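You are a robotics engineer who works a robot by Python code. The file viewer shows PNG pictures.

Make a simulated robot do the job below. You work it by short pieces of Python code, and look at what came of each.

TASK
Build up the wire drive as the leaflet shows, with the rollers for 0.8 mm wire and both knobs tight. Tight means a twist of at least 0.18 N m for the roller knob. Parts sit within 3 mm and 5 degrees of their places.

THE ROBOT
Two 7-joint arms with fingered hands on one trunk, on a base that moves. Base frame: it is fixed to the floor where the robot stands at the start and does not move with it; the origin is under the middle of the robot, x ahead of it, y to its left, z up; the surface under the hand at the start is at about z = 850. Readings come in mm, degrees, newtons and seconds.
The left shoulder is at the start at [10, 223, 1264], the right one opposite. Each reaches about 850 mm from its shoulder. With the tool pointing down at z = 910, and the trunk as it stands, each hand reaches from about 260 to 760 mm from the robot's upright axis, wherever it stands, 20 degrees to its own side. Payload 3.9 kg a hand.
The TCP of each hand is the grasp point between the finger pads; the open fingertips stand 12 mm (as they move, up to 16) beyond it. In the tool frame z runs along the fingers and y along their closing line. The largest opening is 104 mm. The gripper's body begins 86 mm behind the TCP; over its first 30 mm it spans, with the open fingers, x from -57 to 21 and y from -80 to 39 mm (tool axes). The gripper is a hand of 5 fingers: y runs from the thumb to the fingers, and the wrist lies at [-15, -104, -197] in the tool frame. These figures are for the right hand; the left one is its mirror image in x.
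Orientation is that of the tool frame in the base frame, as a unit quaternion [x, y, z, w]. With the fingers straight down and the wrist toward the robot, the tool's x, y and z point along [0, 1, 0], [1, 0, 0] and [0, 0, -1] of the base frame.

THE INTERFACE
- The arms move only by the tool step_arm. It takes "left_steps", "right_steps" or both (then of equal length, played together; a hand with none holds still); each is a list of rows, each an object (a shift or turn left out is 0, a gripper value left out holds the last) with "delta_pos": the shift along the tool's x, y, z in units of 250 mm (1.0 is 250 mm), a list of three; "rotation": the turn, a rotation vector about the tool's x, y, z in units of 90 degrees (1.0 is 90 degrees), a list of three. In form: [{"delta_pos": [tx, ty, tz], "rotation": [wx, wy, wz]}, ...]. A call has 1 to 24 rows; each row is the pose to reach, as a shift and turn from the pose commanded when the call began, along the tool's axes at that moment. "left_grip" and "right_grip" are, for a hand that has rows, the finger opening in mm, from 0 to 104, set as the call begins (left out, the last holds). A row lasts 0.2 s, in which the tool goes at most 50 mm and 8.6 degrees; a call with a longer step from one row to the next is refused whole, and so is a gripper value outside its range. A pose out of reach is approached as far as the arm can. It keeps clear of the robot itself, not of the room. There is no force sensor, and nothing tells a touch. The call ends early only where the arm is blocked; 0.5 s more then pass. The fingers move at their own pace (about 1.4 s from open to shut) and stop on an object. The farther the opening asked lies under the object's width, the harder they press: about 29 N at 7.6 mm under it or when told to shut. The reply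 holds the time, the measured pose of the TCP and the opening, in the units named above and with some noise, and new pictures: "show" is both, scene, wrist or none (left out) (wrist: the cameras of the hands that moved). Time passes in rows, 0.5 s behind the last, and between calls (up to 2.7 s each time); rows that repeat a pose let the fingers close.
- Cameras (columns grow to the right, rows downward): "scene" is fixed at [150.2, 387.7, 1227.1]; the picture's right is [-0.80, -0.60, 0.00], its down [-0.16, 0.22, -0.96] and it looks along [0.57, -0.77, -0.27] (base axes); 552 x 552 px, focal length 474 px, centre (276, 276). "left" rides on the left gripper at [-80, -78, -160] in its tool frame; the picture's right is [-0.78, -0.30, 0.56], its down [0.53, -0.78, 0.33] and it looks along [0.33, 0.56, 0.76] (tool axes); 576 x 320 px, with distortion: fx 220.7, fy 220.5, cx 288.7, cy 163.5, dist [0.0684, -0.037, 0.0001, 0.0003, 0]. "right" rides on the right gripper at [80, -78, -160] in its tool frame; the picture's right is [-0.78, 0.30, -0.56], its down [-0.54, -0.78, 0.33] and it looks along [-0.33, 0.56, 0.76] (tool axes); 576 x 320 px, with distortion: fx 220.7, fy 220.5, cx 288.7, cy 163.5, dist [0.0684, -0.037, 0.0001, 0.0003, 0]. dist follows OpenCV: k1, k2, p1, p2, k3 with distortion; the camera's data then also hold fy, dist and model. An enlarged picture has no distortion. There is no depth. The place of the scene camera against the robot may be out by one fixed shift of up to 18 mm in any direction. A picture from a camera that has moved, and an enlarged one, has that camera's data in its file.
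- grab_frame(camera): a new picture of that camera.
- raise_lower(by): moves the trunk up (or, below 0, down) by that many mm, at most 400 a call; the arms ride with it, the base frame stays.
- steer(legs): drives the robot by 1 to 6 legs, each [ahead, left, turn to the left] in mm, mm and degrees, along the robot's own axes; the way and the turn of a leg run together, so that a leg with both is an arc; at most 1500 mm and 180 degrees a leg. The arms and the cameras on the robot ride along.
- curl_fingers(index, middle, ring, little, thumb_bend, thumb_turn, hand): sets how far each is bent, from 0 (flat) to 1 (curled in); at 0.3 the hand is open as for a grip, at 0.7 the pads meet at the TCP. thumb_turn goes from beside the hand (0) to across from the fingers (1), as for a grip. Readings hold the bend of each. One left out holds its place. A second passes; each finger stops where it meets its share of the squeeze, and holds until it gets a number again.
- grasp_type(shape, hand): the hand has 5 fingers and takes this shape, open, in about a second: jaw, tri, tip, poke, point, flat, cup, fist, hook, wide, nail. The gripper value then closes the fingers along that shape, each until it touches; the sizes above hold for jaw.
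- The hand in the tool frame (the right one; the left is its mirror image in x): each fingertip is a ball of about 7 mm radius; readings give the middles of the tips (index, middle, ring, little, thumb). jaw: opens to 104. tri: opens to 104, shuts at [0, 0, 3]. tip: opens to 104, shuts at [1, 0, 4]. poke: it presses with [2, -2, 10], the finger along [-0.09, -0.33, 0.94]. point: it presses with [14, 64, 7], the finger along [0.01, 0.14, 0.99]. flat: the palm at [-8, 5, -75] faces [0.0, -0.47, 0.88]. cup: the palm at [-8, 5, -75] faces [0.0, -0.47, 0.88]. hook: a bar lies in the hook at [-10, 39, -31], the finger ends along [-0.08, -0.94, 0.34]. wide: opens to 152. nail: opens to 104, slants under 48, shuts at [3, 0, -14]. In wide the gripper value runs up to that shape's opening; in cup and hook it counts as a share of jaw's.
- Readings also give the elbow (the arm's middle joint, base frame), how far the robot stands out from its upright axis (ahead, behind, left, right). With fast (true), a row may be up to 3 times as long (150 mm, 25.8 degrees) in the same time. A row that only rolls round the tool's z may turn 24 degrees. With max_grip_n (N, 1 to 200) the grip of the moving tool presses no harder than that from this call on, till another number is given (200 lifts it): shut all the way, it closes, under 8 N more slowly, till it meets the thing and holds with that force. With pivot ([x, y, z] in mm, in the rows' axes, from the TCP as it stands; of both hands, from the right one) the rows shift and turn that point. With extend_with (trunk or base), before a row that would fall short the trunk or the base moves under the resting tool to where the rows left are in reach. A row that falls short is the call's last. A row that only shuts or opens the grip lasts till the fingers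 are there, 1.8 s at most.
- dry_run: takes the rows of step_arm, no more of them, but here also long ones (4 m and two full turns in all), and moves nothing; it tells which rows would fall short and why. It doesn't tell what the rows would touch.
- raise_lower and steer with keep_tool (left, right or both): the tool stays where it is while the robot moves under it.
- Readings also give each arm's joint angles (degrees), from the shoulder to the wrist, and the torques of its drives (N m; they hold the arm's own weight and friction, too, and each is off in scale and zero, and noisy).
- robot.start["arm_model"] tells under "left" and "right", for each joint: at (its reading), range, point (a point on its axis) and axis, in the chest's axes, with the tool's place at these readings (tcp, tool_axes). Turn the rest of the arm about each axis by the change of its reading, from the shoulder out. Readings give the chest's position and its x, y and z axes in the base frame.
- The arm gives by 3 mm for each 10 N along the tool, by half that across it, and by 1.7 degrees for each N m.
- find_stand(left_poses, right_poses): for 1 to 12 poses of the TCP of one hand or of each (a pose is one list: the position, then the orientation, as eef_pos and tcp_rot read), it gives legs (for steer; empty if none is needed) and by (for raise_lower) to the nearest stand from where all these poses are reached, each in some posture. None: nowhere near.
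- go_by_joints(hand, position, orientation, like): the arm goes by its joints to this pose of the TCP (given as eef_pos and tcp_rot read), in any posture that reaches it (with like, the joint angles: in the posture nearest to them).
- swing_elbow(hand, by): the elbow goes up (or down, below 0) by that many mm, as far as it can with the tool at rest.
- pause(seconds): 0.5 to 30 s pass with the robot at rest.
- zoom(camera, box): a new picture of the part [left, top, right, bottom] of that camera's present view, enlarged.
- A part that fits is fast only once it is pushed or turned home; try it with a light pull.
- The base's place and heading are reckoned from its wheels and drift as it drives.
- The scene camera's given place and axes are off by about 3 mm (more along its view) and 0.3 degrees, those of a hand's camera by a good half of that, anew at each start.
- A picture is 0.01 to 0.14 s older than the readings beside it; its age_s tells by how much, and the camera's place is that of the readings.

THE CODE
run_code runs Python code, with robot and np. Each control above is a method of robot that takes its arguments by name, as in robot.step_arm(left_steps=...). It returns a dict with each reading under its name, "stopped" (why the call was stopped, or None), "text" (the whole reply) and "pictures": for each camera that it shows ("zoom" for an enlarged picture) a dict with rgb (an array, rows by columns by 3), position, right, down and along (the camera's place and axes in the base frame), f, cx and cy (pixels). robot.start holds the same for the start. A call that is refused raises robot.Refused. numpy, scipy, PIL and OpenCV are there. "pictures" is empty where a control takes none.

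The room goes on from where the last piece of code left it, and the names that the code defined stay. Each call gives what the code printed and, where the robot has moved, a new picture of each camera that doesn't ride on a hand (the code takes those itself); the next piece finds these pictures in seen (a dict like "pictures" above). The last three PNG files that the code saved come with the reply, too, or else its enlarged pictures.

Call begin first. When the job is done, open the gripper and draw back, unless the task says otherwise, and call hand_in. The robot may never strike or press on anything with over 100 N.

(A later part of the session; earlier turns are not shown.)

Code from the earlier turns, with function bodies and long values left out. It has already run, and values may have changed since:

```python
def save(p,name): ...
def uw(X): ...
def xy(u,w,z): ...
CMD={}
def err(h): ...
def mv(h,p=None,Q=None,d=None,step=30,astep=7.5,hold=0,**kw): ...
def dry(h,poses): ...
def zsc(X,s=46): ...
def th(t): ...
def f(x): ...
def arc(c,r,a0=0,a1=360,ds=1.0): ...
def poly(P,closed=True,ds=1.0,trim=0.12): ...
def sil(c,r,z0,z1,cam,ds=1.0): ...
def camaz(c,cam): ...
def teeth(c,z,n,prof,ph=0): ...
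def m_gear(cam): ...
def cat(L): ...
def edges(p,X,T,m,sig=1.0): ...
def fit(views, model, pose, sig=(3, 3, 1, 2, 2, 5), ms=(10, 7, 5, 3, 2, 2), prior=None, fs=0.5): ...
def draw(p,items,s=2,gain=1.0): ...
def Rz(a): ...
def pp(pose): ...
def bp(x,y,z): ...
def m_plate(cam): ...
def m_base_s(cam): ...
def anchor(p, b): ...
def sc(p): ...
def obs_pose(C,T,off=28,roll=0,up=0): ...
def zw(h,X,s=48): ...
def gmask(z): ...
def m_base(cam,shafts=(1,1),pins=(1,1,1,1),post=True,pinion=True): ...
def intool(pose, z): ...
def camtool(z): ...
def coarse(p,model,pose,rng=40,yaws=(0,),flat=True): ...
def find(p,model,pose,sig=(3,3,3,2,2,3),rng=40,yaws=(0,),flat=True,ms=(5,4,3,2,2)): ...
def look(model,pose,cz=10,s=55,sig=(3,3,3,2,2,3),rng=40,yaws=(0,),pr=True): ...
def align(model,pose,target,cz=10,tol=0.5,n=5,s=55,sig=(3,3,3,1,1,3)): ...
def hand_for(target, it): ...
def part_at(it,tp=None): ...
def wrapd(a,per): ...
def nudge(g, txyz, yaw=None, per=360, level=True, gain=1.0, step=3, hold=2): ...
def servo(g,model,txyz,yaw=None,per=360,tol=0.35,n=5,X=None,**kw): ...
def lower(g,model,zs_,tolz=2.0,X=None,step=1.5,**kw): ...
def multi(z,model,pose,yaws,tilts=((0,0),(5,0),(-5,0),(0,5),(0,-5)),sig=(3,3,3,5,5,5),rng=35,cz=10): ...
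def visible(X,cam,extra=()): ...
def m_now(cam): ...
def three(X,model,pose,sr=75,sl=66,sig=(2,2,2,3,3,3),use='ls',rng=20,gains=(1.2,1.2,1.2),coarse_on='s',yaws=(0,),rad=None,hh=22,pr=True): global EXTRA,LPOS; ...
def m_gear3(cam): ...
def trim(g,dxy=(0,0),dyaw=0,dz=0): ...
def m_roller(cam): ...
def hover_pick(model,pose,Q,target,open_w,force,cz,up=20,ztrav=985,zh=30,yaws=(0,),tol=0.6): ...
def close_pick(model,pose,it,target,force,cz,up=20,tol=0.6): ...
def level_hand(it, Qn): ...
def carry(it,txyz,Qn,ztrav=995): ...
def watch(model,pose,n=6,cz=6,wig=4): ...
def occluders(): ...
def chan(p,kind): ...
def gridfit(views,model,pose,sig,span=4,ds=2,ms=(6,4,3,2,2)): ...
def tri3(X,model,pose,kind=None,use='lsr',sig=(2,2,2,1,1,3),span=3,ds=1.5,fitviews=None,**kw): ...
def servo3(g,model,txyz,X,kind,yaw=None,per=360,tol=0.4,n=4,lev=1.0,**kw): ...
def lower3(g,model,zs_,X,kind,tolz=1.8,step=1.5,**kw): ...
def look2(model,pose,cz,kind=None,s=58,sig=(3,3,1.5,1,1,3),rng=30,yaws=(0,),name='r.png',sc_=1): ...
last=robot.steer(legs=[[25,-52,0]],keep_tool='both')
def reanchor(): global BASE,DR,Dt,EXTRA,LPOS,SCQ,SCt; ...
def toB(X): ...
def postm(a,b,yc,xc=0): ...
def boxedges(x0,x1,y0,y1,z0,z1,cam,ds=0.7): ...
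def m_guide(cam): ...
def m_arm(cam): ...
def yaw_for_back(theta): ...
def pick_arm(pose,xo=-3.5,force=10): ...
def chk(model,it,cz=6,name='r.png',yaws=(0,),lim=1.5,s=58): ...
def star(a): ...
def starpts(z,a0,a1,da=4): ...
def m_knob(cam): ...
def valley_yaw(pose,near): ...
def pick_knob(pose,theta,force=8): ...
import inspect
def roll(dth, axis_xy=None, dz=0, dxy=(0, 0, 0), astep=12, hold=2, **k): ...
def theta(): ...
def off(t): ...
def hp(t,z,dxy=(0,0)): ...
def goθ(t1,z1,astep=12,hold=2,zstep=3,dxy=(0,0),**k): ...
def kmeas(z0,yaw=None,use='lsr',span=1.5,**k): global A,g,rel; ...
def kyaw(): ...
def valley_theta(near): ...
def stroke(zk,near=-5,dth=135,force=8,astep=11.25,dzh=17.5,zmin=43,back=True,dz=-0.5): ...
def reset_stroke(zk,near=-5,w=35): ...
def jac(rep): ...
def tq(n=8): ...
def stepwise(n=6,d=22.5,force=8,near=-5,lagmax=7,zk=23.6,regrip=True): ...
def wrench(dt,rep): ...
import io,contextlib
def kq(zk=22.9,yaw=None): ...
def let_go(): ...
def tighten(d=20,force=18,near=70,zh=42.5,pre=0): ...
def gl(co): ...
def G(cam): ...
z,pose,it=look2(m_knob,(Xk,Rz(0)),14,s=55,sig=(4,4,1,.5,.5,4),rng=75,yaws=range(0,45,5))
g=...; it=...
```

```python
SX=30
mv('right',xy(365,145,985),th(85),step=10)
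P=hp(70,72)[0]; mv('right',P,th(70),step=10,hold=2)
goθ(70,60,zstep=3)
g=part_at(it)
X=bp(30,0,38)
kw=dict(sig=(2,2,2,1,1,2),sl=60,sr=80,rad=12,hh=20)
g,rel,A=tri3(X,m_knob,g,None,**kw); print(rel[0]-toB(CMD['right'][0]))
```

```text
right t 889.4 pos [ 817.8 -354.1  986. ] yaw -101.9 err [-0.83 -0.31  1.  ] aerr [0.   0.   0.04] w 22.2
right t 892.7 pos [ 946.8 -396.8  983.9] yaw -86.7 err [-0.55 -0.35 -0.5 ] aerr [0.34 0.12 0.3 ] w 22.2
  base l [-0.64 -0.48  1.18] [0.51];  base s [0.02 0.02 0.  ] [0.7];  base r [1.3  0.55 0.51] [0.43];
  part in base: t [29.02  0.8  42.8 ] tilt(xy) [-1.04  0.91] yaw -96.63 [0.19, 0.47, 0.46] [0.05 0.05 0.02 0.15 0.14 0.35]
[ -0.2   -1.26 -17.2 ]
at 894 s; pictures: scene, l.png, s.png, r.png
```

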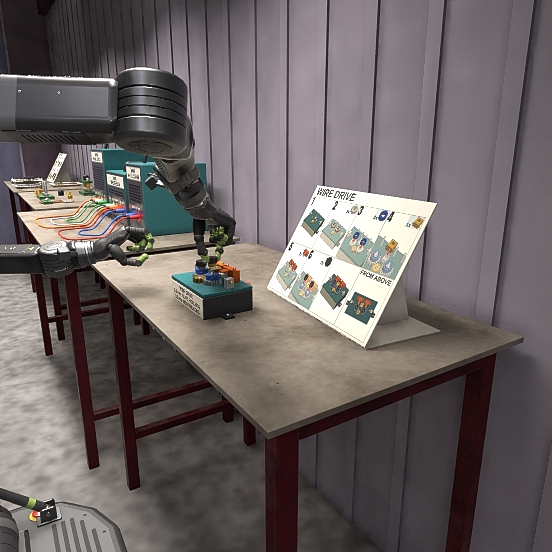

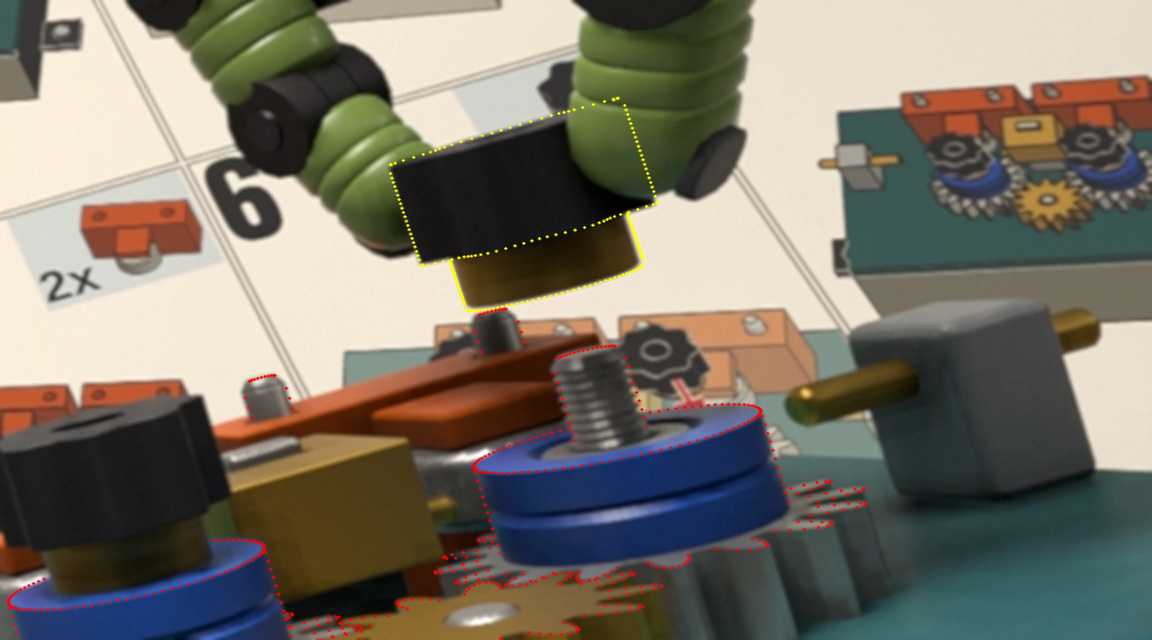

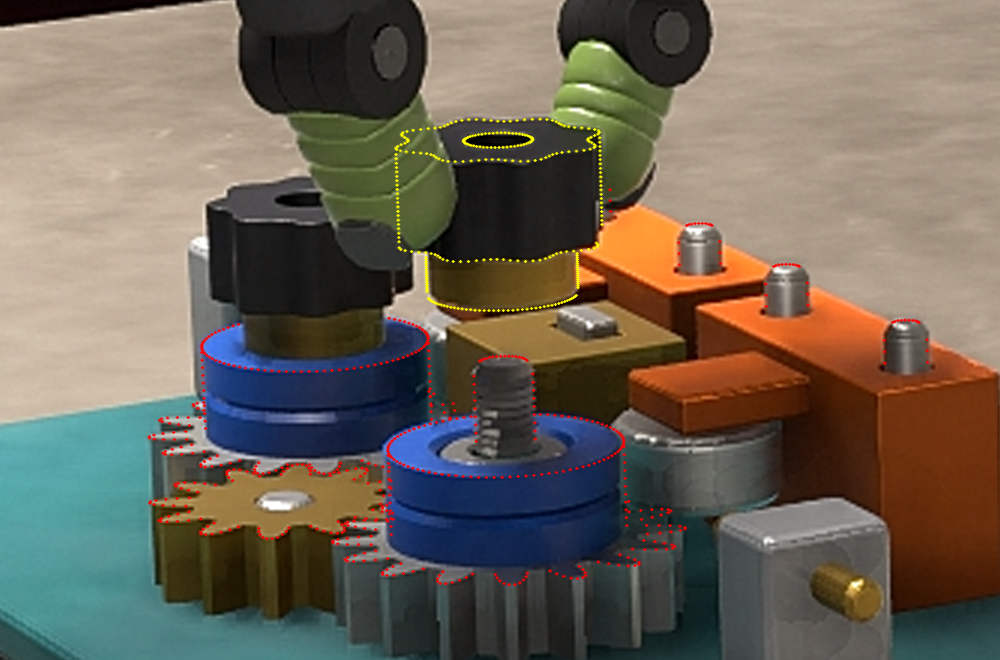

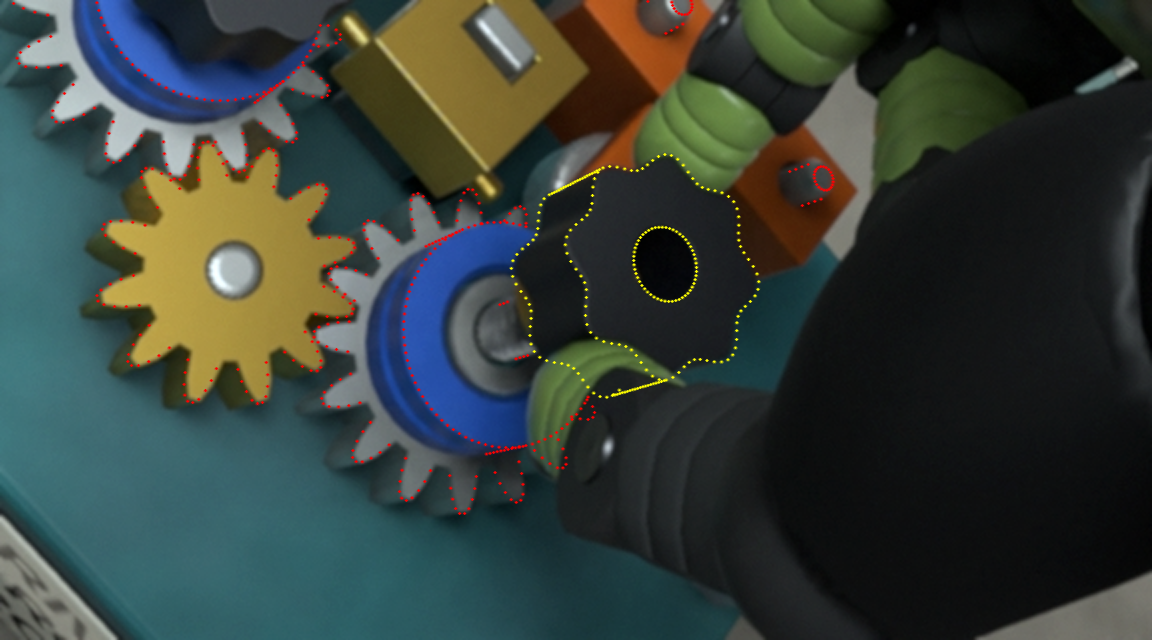

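```python
print(dry('right',[hp(t,56) for t in (50,25,0,-25)])[:300]); print(dry('right',[hp(t,44) for t in (90,120,145,160)])[:300])
REH=[]
for t in (96,130,150,130,96,62,29,-5,29,62):
    y0=kyaw()-(t-theta()); goθ(t,57,astep=10)
    with contextlib.redirect_stdout(io.StringIO()): kmeas(40,yaw=y0,span=3)
    d_=rel[0]-toB(CMD['right'][0]); REH.append((t,*d_))
    print(t,'knob',pp(rel),'off',d_,'err',err('right')[0],last['right_joint angles'],uw(last['right_elbow']))
```

```text
every row is in reach
right fingertips at the last pose, as now bent (base frame): [[963.0, -395.0, 964.0], [947.0, -405.0, 1027.0], [946.0, -423.0, 1033.0], [947.0, -435.0, 1038.0], [928.0, -399.0, 965.0]]
every row is in reach
right fingertips at the last pose, as now bent (base frame): [[930.0, -395.0, 952.0], [947.0, -386.0, 1015.0], [950.0, -369.0, 1021.0], [950.0, -357.0, 1026.0], [965.0, -394.0, 953.0]]
96 knob t [29.97  0.27 39.78] tilt(xy) [-0.86  1.16] yaw -123.95 off [  0.37  -1.33 -17.22] err [-1.22 -1.   -0.5 ] [88.6, 28.0, -106.2, 103.0, 46.0, -71.3, 92.2] [ 223.95  -54.61 1252.7 ]
130 knob t [29.7   0.35 39.95] tilt(xy) [-0.04 -0.12] yaw -159.00 off [ -1.05  -0.15 -17.05] err [ 1.06 -0.69 -1.3 ] [85.5, 18.1, -102.0, 94.2, 51.6, -94.3, 117.9] [ 274.    -36.22 1237.7 ]
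150 knob t [28.53  0.01 39.83] tilt(xy) [0.53 0.1 ] yaw -176.66 off [ -2.47   0.08 -17.17] err [ 1.44 -1.71 -0.4 ] [83.5, 12.6, -99.0, 85.2, 57.0, -104.2, 130.8] [ 306.05  -32.62 1223.3 ]
130 knob t [28.76  0.78 40.31] tilt(xy) [0.63 0.18] yaw -156.84 off [ -1.99   0.28 -16.69] err [-0.34 -1.19  0.1 ] [85.7, 18.2, -102.1, 94.3, 51.7, -93.9, 118.0] [ 276.69  -35.26 1238.7 ]
96 knob t [29.96  0.43 39.32] tilt(xy) [-1.4  -0.33] yaw -123.57 off [  0.36  -1.17 -17.68] err [-0.12  1.   -0.5 ] [88.0, 28.1, -106.2, 103.1, 45.1, -71.1, 92.3] [ 219.8   -55.53 1254.2 ]
62 knob t [30.63  0.57 39.82] tilt(xy) [-0.97  0.3 ] yaw -89.96 off [  1.53  -1.63 -17.18] err [-0.72  0.61 -0.6 ] [90.4, 35.3, -109.3, 101.7, 54.8, -44.6, 54.7] [ 184.02  -75.46 1264.5 ]
29 knob t [30.25  1.22 40.36] tilt(xy) [ 0.24 -0.48] yaw -56.42 off [  1.3   -0.88 -16.64] err [ 0.2  -0.04  0.1 ] [90.2, 35.6, -108.9, 90.5, 98.2, -34.7, -13.4] [ 184.77  -76.42 1266.8 ]
-5 knob t [30.64  2.98 39.32] tilt(xy) [ 0.84 -0.39] yaw -23.22 off [  1.84   0.68 -17.68] err [-0.88 -1.9  -0.4 ] [80.8, 29.6, -93.9, 72.2, 118.8, -60.1, -65.7] [ 214.54  -63.86 1220.9 ]
29 knob t [31.09  0.98 40.6 ] tilt(xy) [-0.24  0.71] yaw -57.17 off [  2.14  -1.12 -16.4 ] err [-1.   -0.04  0.1 ] [90.5, 35.7, -109.0, 90.5, 99.1, -34.6, -13.8] [ 184.13  -79.88 1263.4 ]
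62 knob t [31.27  1.   40.02] tilt(xy) [-1.45  0.78] yaw -89.92 off [  2.17  -1.2  -16.98] err [-1.12 -1.19  1.3 ] [93.5, 34.1, -113.3, 101.2, 56.2, -42.5, 56.1] [ 192.65  -71.5  1278.6 ]
at 908 s; pictures: scene, l.png, s.png, r.png
```

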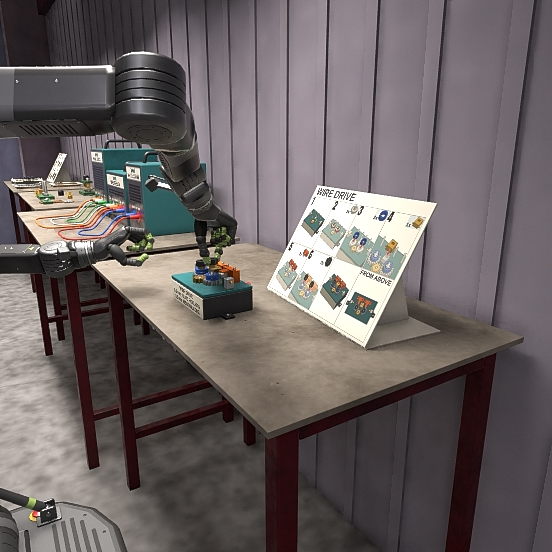

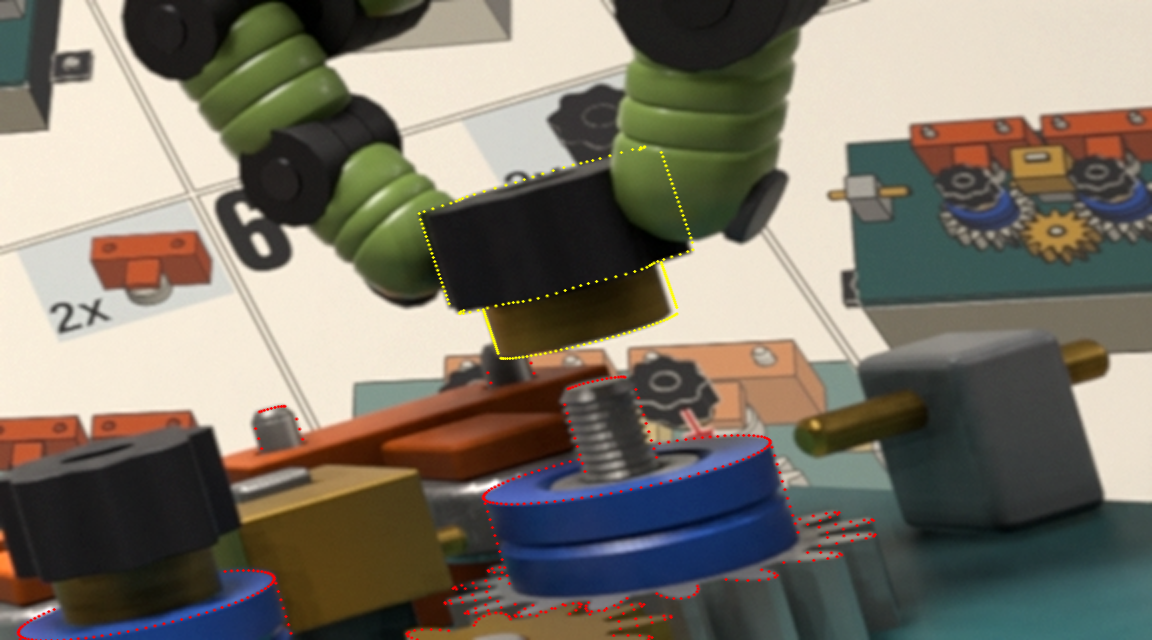

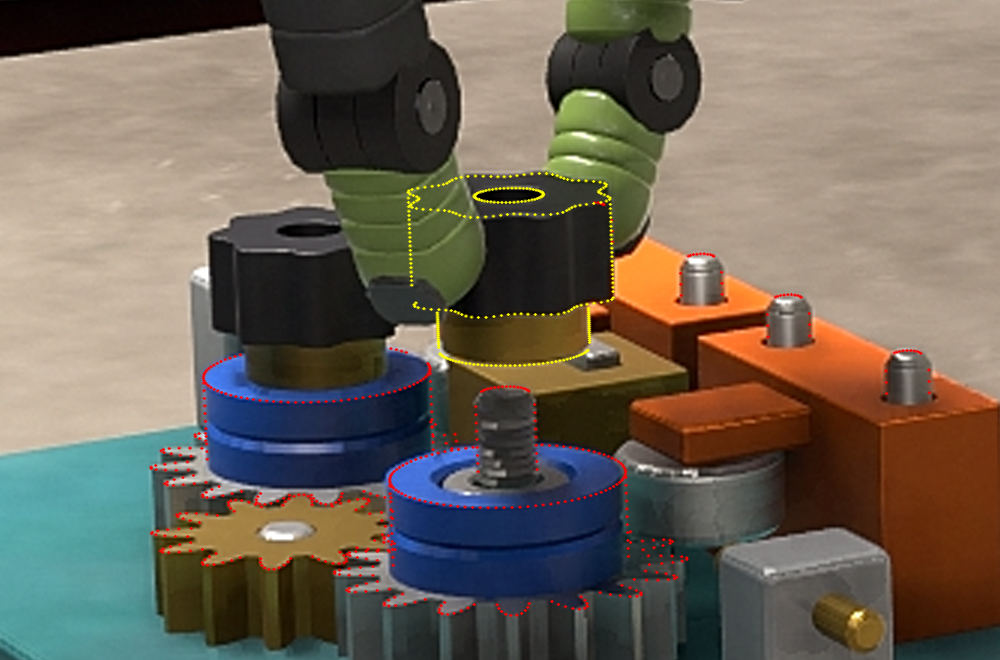

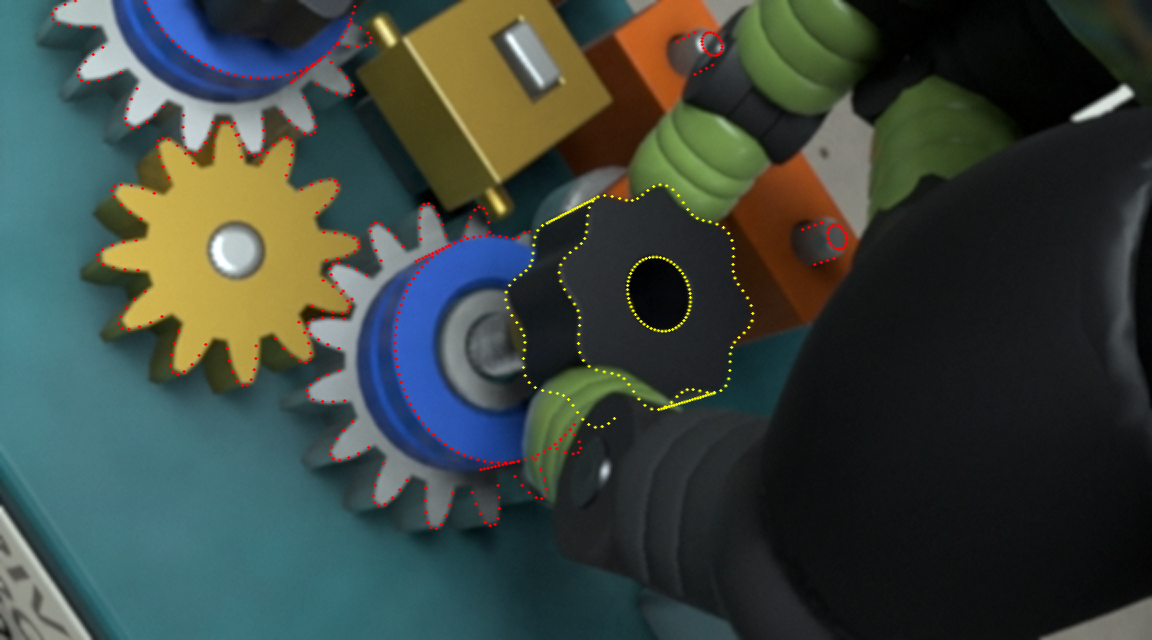

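```python
OX=np.array([1.0,0.9,0.5,0.4,-0.4,-1.6,-2.3]); OY=np.array([-1,-1,-1.2,-1.2,-0.45,0.9,1.5])
DXY=np.array([-0.8,0.8])
y0=kyaw()-(96-theta())
goθ(96,56,astep=8,dxy=DXY)
for i in range(4):
    goθ(96,53.3,zstep=1.5,dxy=DXY); kmeas(36.2,yaw=y0); e_=rel[0][:2]-[30,0]
    if np.hypot(*e_)<0.55: break
    DXY=DXY-0.7*e_
print(DXY)
```

```text
part in base: t [30.49 -0.08 36.13] tilt(xy) [-0.57  0.28] yaw -124.02 [0.26, 0.55, 0.47] [0.05 0.05 0.02 0.16 0.14 0.37]
[-0.8  0.8]
at 910 s; pictures: scene, l.png, s.png, r.png
```

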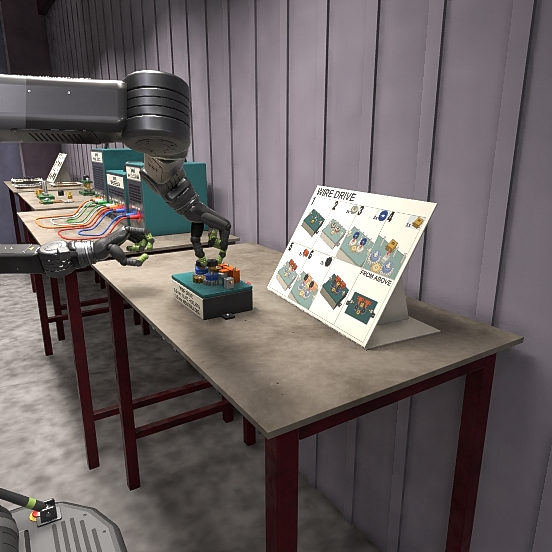

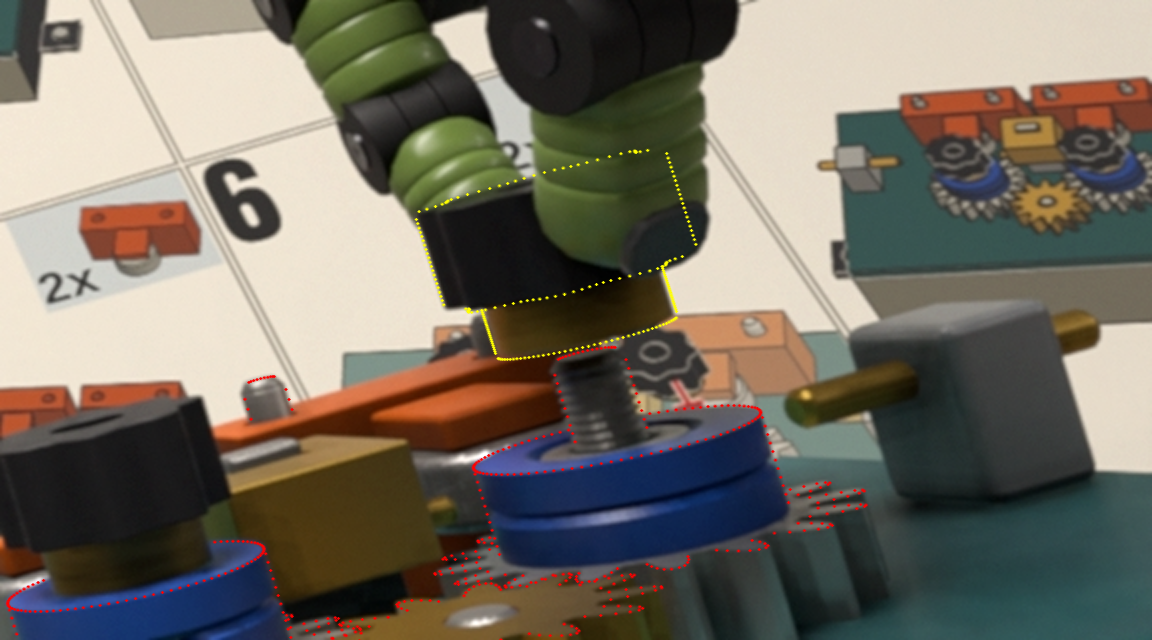

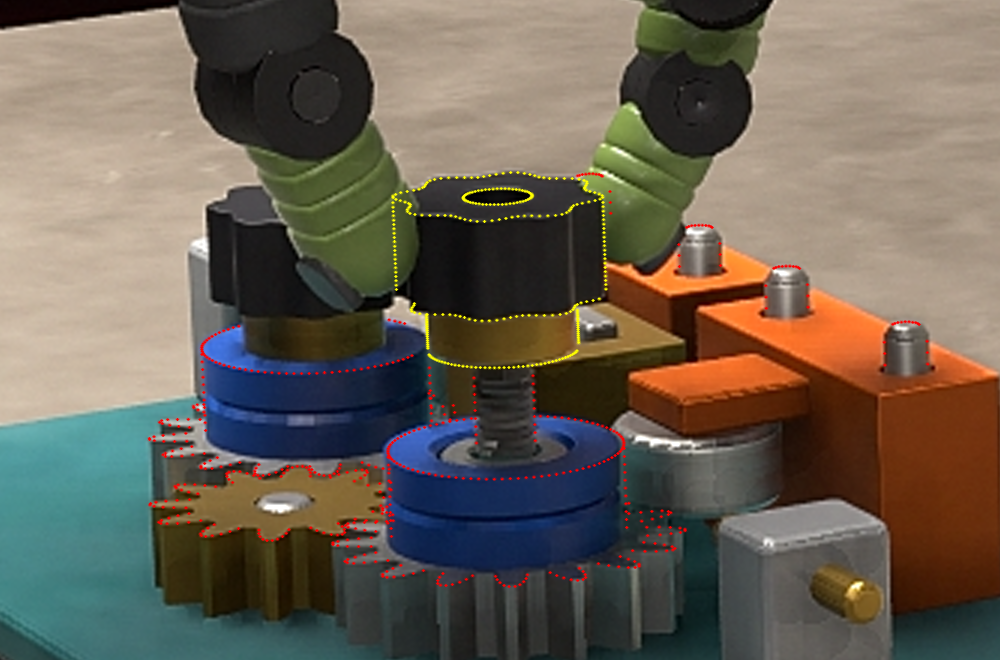

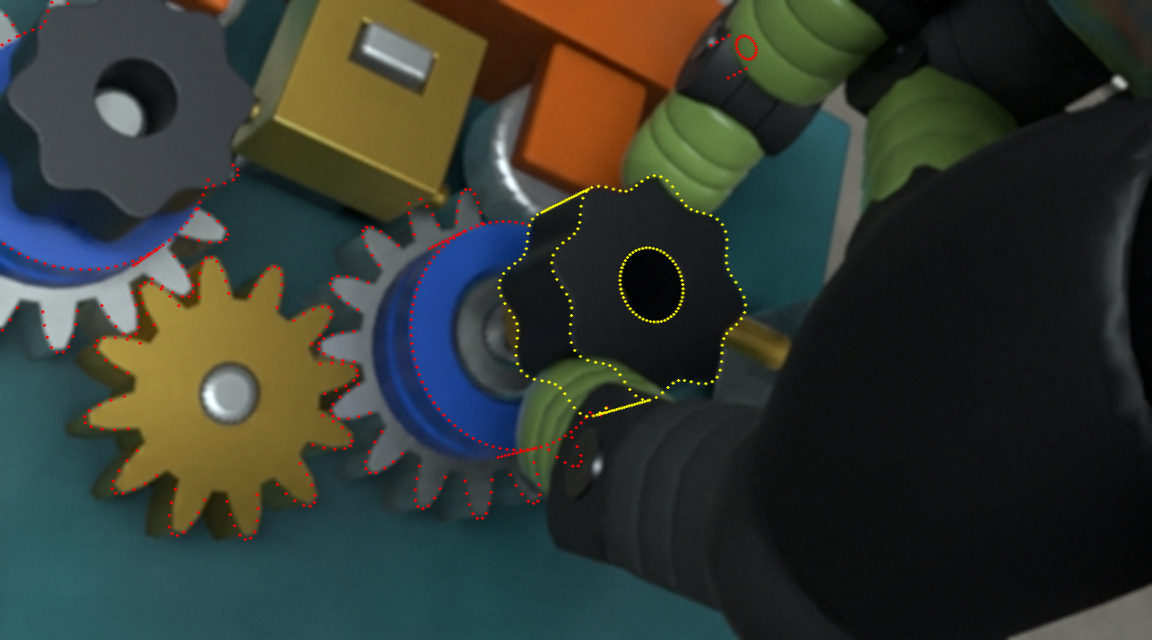

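```python
DXY=DXY+[-0.3,0.1]
for zh in (51,49.5,48,46.5,45.2,44.3):
    goθ(96,zh,zstep=1,dxy=DXY)
    kmeas(zh-17.1)
    print(zh,'err',err('right')[0],'w',last['right_width'],last['right_joint torques'])
    if rel[0][2]-(zh-17.1)>1.3 or np.degrees(np.hypot(*g[1].apply([0,0,1])[:2]))>4.5: print('not following'); break
```

```text
part in base: t [30.17 -0.39 33.19] tilt(xy) [-0.71  1.21] yaw -123.17 [0.37, 0.52, 0.5] [0.04 0.04 0.02 0.15 0.13 0.35]
51 err [-0.58  1.04  0.1 ] w 21.1 [16.67, 0.16, 5.28, -0.27, -0.64, -0.21, 0.17]

  part in base: t [29.36 -0.36 31.61] tilt(xy) [-0.38  1.76] yaw -123.53 [0.34, 0.59, 0.53] [0.04 0.05 0.02 0.15 0.14 0.34]
49.5 err [ 0.32 -0.46 -1.2 ] w 22.3 [16.49, 0.05, 5.02, -0.3, -0.6, -0.21, 0.22]

  part in base: t [29.86 -0.58 30.63] tilt(xy) [-0.18  1.84] yaw -124.50 [0.39, 0.61, 0.55] [0.04 0.04 0.02 0.14 0.12 0.34]
48 err [-1.18 -0.56 -0.6 ] w 22.6 [16.53, 1.07, 5.2, -0.26, -0.59, -0.22, 0.18]

  part in base: t [29.86 -0.13 29.65] tilt(xy) [-0.14  1.79] yaw -124.56 [0.34, 0.57, 0.54] [0.04 0.04 0.02 0.15 0.13 0.35]
46.5 err [-0.18 -0.76  0.7 ] w 22.6 [16.54, -0.02, 5.11, -0.3, -0.61, -0.23, 0.19]

  part in base: t [29.94 -0.49 28.85] tilt(xy) [0.26 1.34] yaw -124.89 [0.37, 0.62, 0.54] [0.04 0.04 0.02 0.15 0.13 0.36]
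45.2 err [-1.78  0.24 -0.9 ] w 22.6 [16.08, 0.81, 5.21, -0.08, -0.52, -0.21, 0.18]

  part in base: t [29.85 -0.04 27.49] tilt(xy) [-0.24  0.6 ] yaw -124.70 [0.32, 0.57, 0.5] [0.04 0.04 0.02 0.15 0.13 0.37]
44.3 err [-1.88 -0.06  0.6 ] w 22.6 [16.0, -0.59, 5.31, 0.0, -0.45, -0.1, 0.25]
at 916 s; pictures: scene, l.png, s.png, r.png
```

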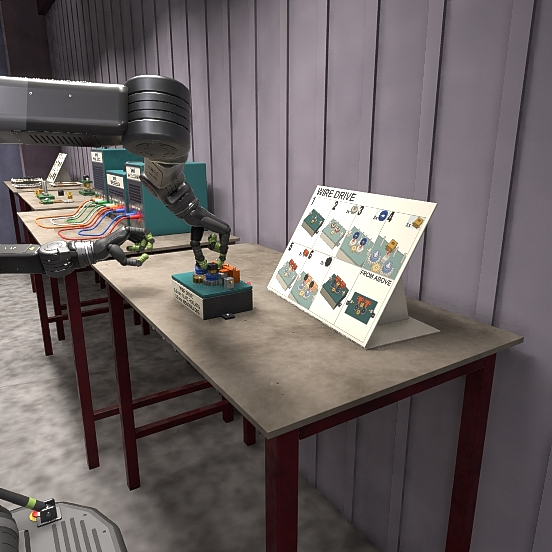

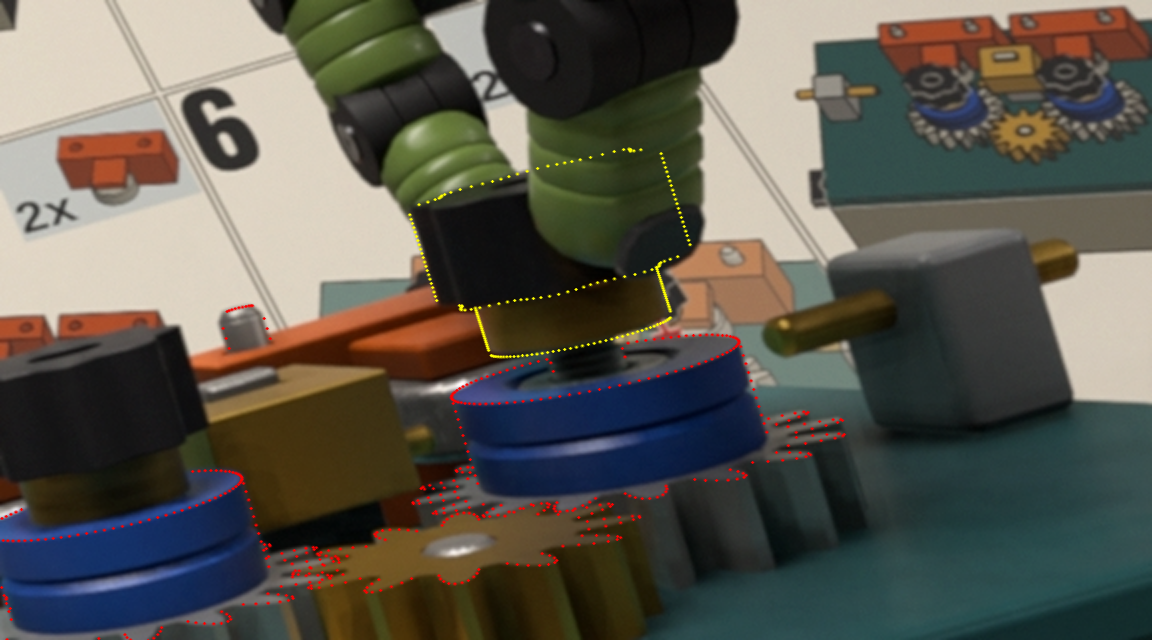

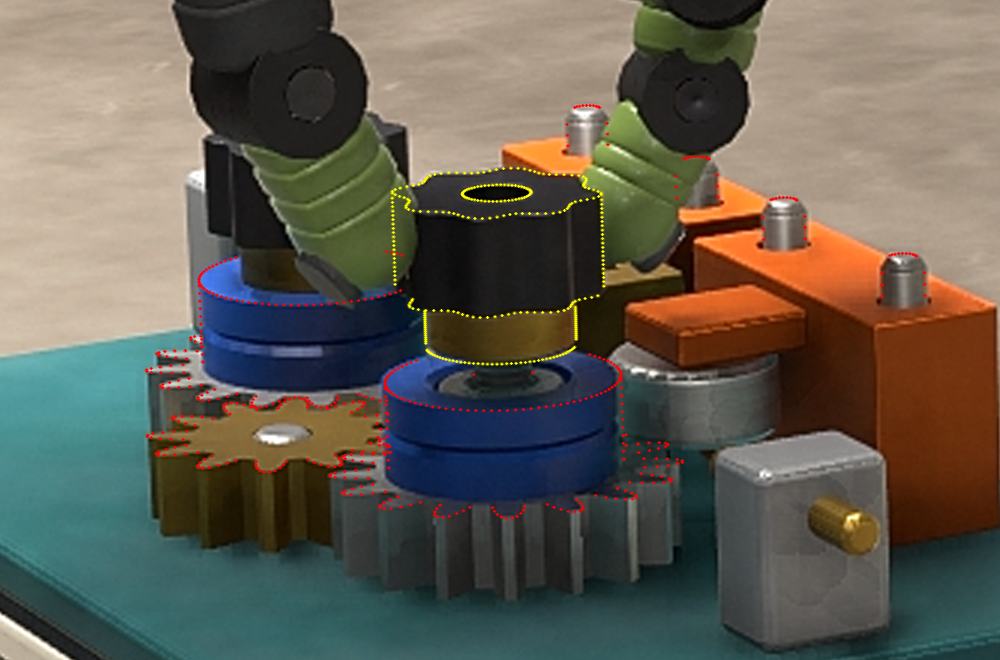

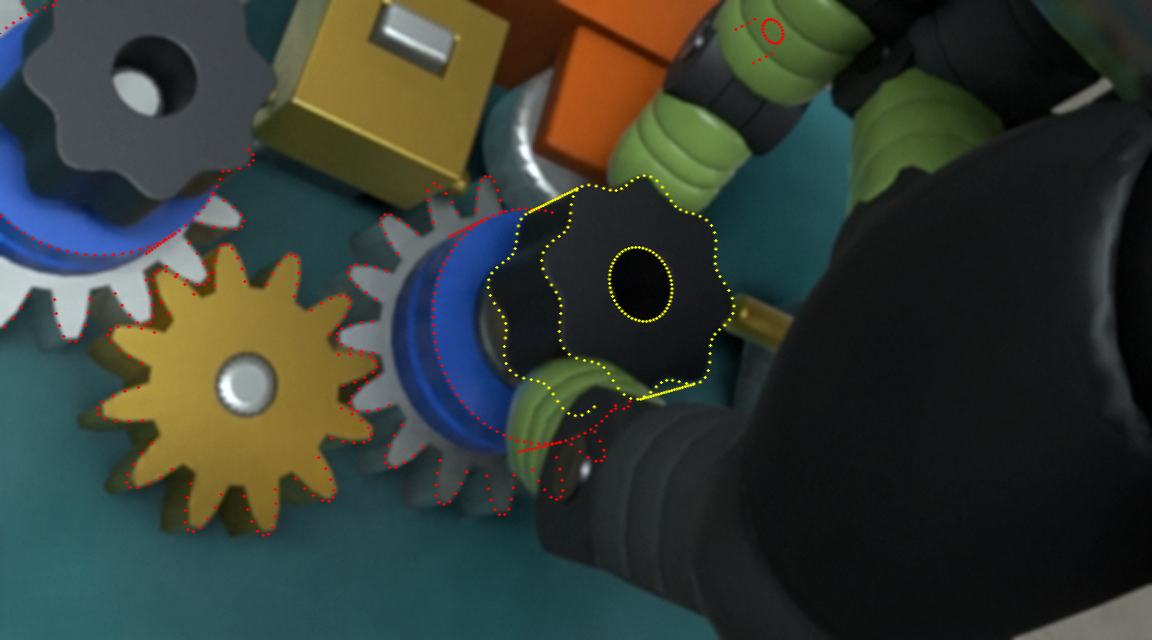

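```python
goθ(96,43.8,zstep=1,dxy=DXY)
KLOG=[]; zk=27.45
for i in range(2):
    z=reset_stroke(zk,near=5); KLOG.append(z)
    stroke(z,near=5); zk=rel[0][2]; KLOG.append(zk)
print(np.round(KLOG,2))
```

```text
grip 35 -> 35.4 [0.56, 0.93, 0.95, 0.96, 0.55, 1.0] [[0.2, 25.1, 3.6], [-8.1, -3.6, -46.7], [-26.0, -7.1, -56.1], [-35.6, -8.4, -61.5], [-0.3, -25.1, 2.2]]

  part in base: t [29.91  0.04 27.46] tilt(xy) [0.15 0.64] yaw -124.97 [0.53, 0.26, 0.6] [0.04 0.04 0.02 0.12 0.13 0.3 ]
   back: knob yaw change 0.3 tq [17.1, 0.34, 5.63, -0.48, 0.42, 0.33, 0.13]
grip 0 -> 19.4 [0.62, 0.99, 1.0, 1.0, 0.62, 1.0] [[-0.3, 17.2, 4.6], [-7.9, -4.6, -55.3], [-23.7, -6.0, -63.9], [-35.7, -6.9, -69.5], [-0.5, -18.0, 2.9]]
end θ 145.7 w 19.3 err (array([-0.21, -1.43, -1.26]), array([ 0.02, -0.16,  0.38])) tips [0.3, 16.4, 3.8] [1.1, -18.4, 2.8] tq [17.24, 0.82, 3.84, -0.66, -0.41, -1.23, 0.07]

  part in base: t [30.07  0.52 27.14] tilt(xy) [ 0.01 -0.37] yaw 103.09 [0.34, 0.45, 0.45] [0.05 0.04 0.03 0.15 0.16 0.35]
knob turned 131.9
grip 35 -> 32.4 [0.56, 0.93, 0.95, 0.97, 0.58, 1.0] [[-0.7, 25.3, 3.6], [-9.6, -4.7, -47.3], [-25.3, -6.6, -56.7], [-36.4, -8.5, -61.6], [0.2, -25.4, 2.8]]

  part in base: t [29.91  0.2  26.99] tilt(xy) [0.15 0.28] yaw 104.40 [0.53, 0.26, 0.58] [0.05 0.04 0.02 0.13 0.14 0.3 ]
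   back: knob yaw change -1.3 tq [17.58, 0.33, 5.21, -0.13, 0.4, 0.41, 0.22]
grip 0 -> 20.2 [0.62, 1.0, 1.0, 1.0, 0.62, 1.0] [[0.9, 17.3, 5.0], [-8.8, -1.6, -57.8], [-24.7, -4.8, -64.1], [-37.3, -6.0, -69.7], [0.3, -18.2, 3.0]]
end θ 141.3 w 21.0 err (array([ 0.13,  0.07, -0.39]), array([ 0.13, -0.22,  0.13])) tips [1.6, 15.8, 4.3] [2.5, -18.4, 2.7] tq [17.89, 0.93, 5.0, -0.49, -0.59, -1.48, 0.15]

  part in base: t [30.02  0.52 26.68] tilt(xy) [-0.01 -0.33] yaw -32.00 [0.42, 0.48, 0.41] [0.05 0.04 0.02 0.15 0.16 0.36]
knob turned 136.4
[27.46 27.14 26.99 26.68]
at 938 s; pictures: scene, l.png, s.png, r.png
```

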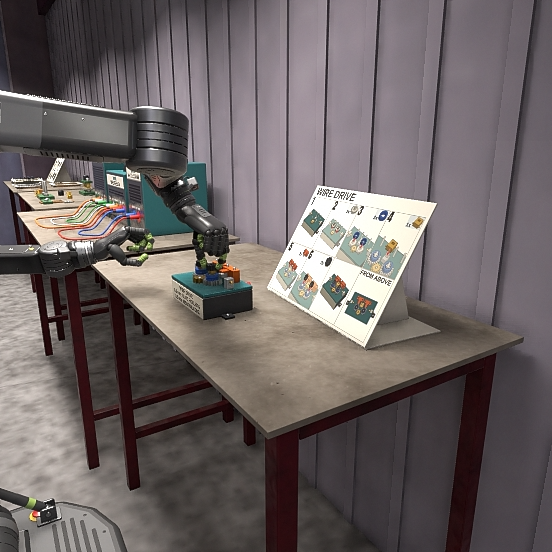

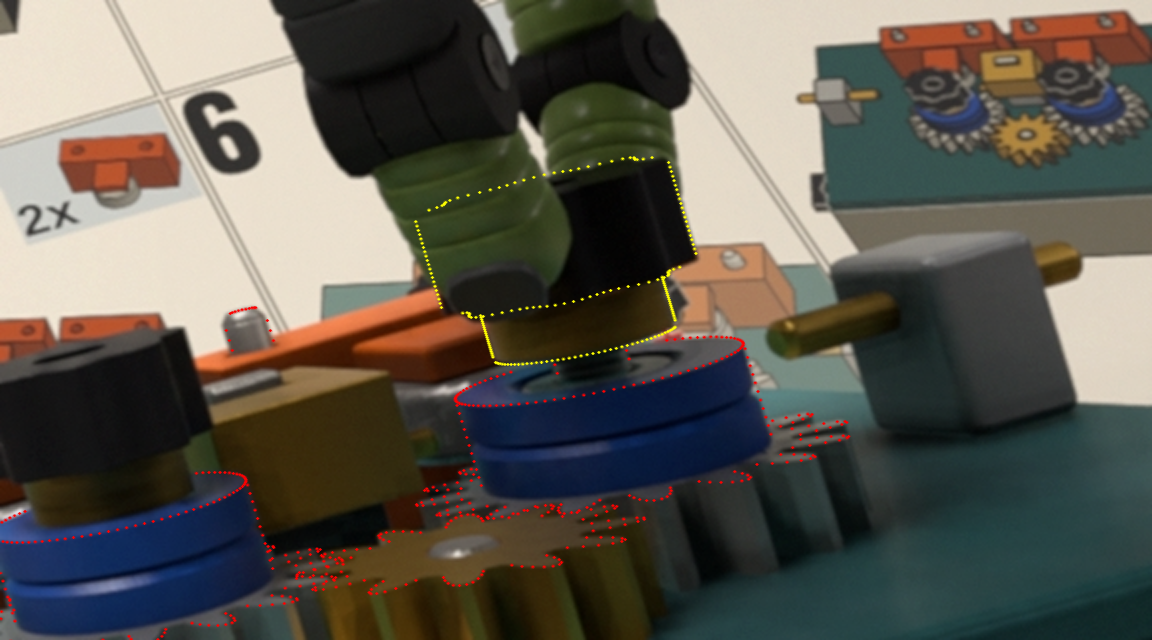

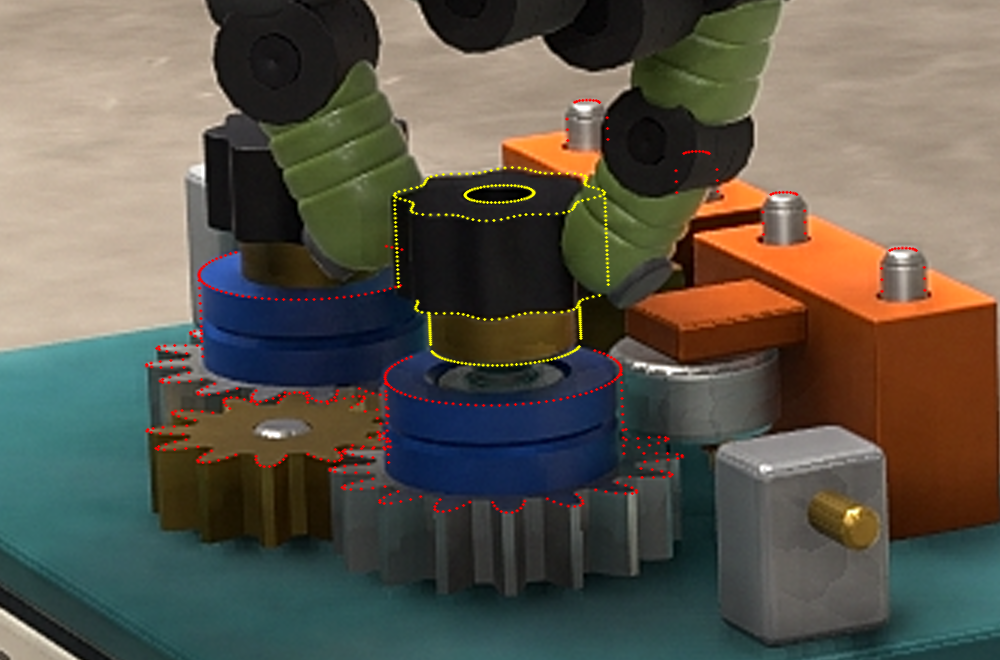

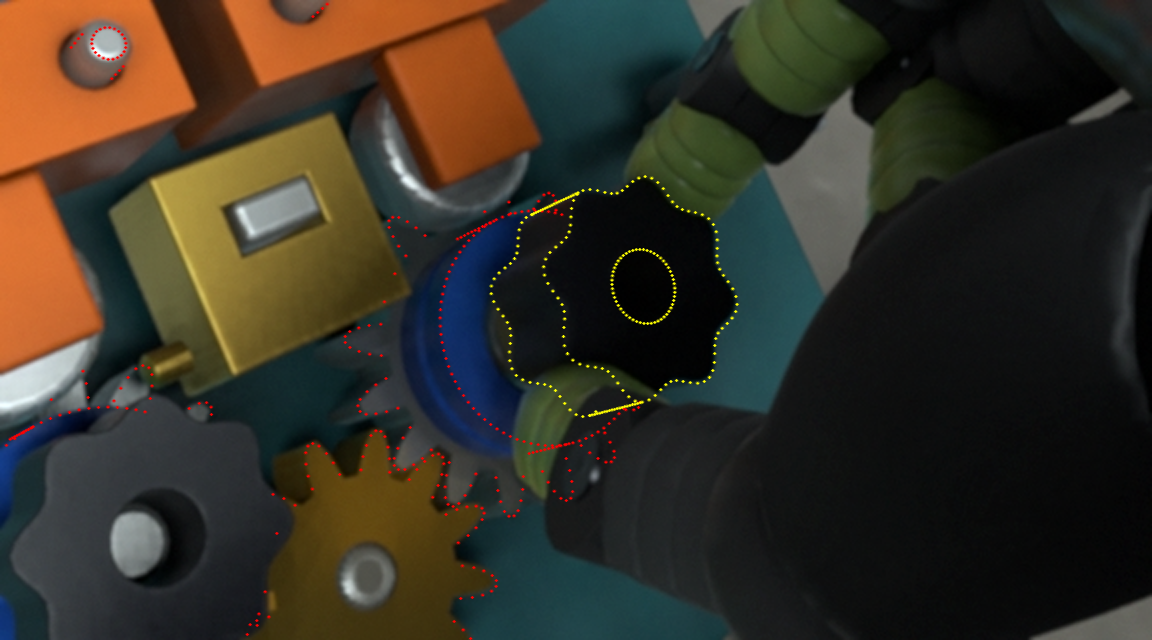

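```python
for i in range(7):
    with contextlib.redirect_stdout(io.StringIO()):
        z=reset_stroke(zk,near=5); KLOG.append(z)
        y0=kyaw(); stroke(z,near=5); zk=rel[0][2]; KLOG.append(zk)
    lag=-wrapd(y0-kyaw()-135,45)
    print(i,'z %.2f -> %.2f lag %.1f θ %.0f'%(z,zk,lag,theta()),last['right_width'],last['right_joint torques'])
    if abs(lag)>10 or zk<23.45: break
```

```text
0 z 26.54 -> 26.16 lag -2.6 θ 142 20.8 [16.71, 0.26, 4.25, -0.1, -0.11, -1.28, 0.03]
1 z 26.04 -> 25.74 lag 9.4 θ 145 20.1 [17.08, 0.46, 4.58, -0.56, -0.43, -0.75, 0.12]
2 z 25.63 -> 25.25 lag 4.0 θ 132 20.5 [17.03, 1.43, 4.59, -0.1, -0.53, -0.83, 0.15]
3 z 25.14 -> 24.73 lag -0.1 θ 128 18.0 [17.41, -0.2, 5.12, -0.23, -0.62, -0.52, 0.15]
4 z 24.70 -> 24.23 lag 1.1 θ 127 22.4 [16.71, 0.03, 5.01, -0.27, -0.59, -0.61, 0.16]
5 z 24.18 -> 23.89 lag -3.0 θ 127 22.6 [16.8, 0.23, 4.73, -0.26, -0.36, -0.79, 0.1]
6 z 23.90 -> 23.46 lag 4.4 θ 128 21.5 [15.82, 0.36, 4.6, 0.1, -0.06, -1.03, 0.15]
at 1010 s; pictures: scene, l.png, s.png, r.png
```

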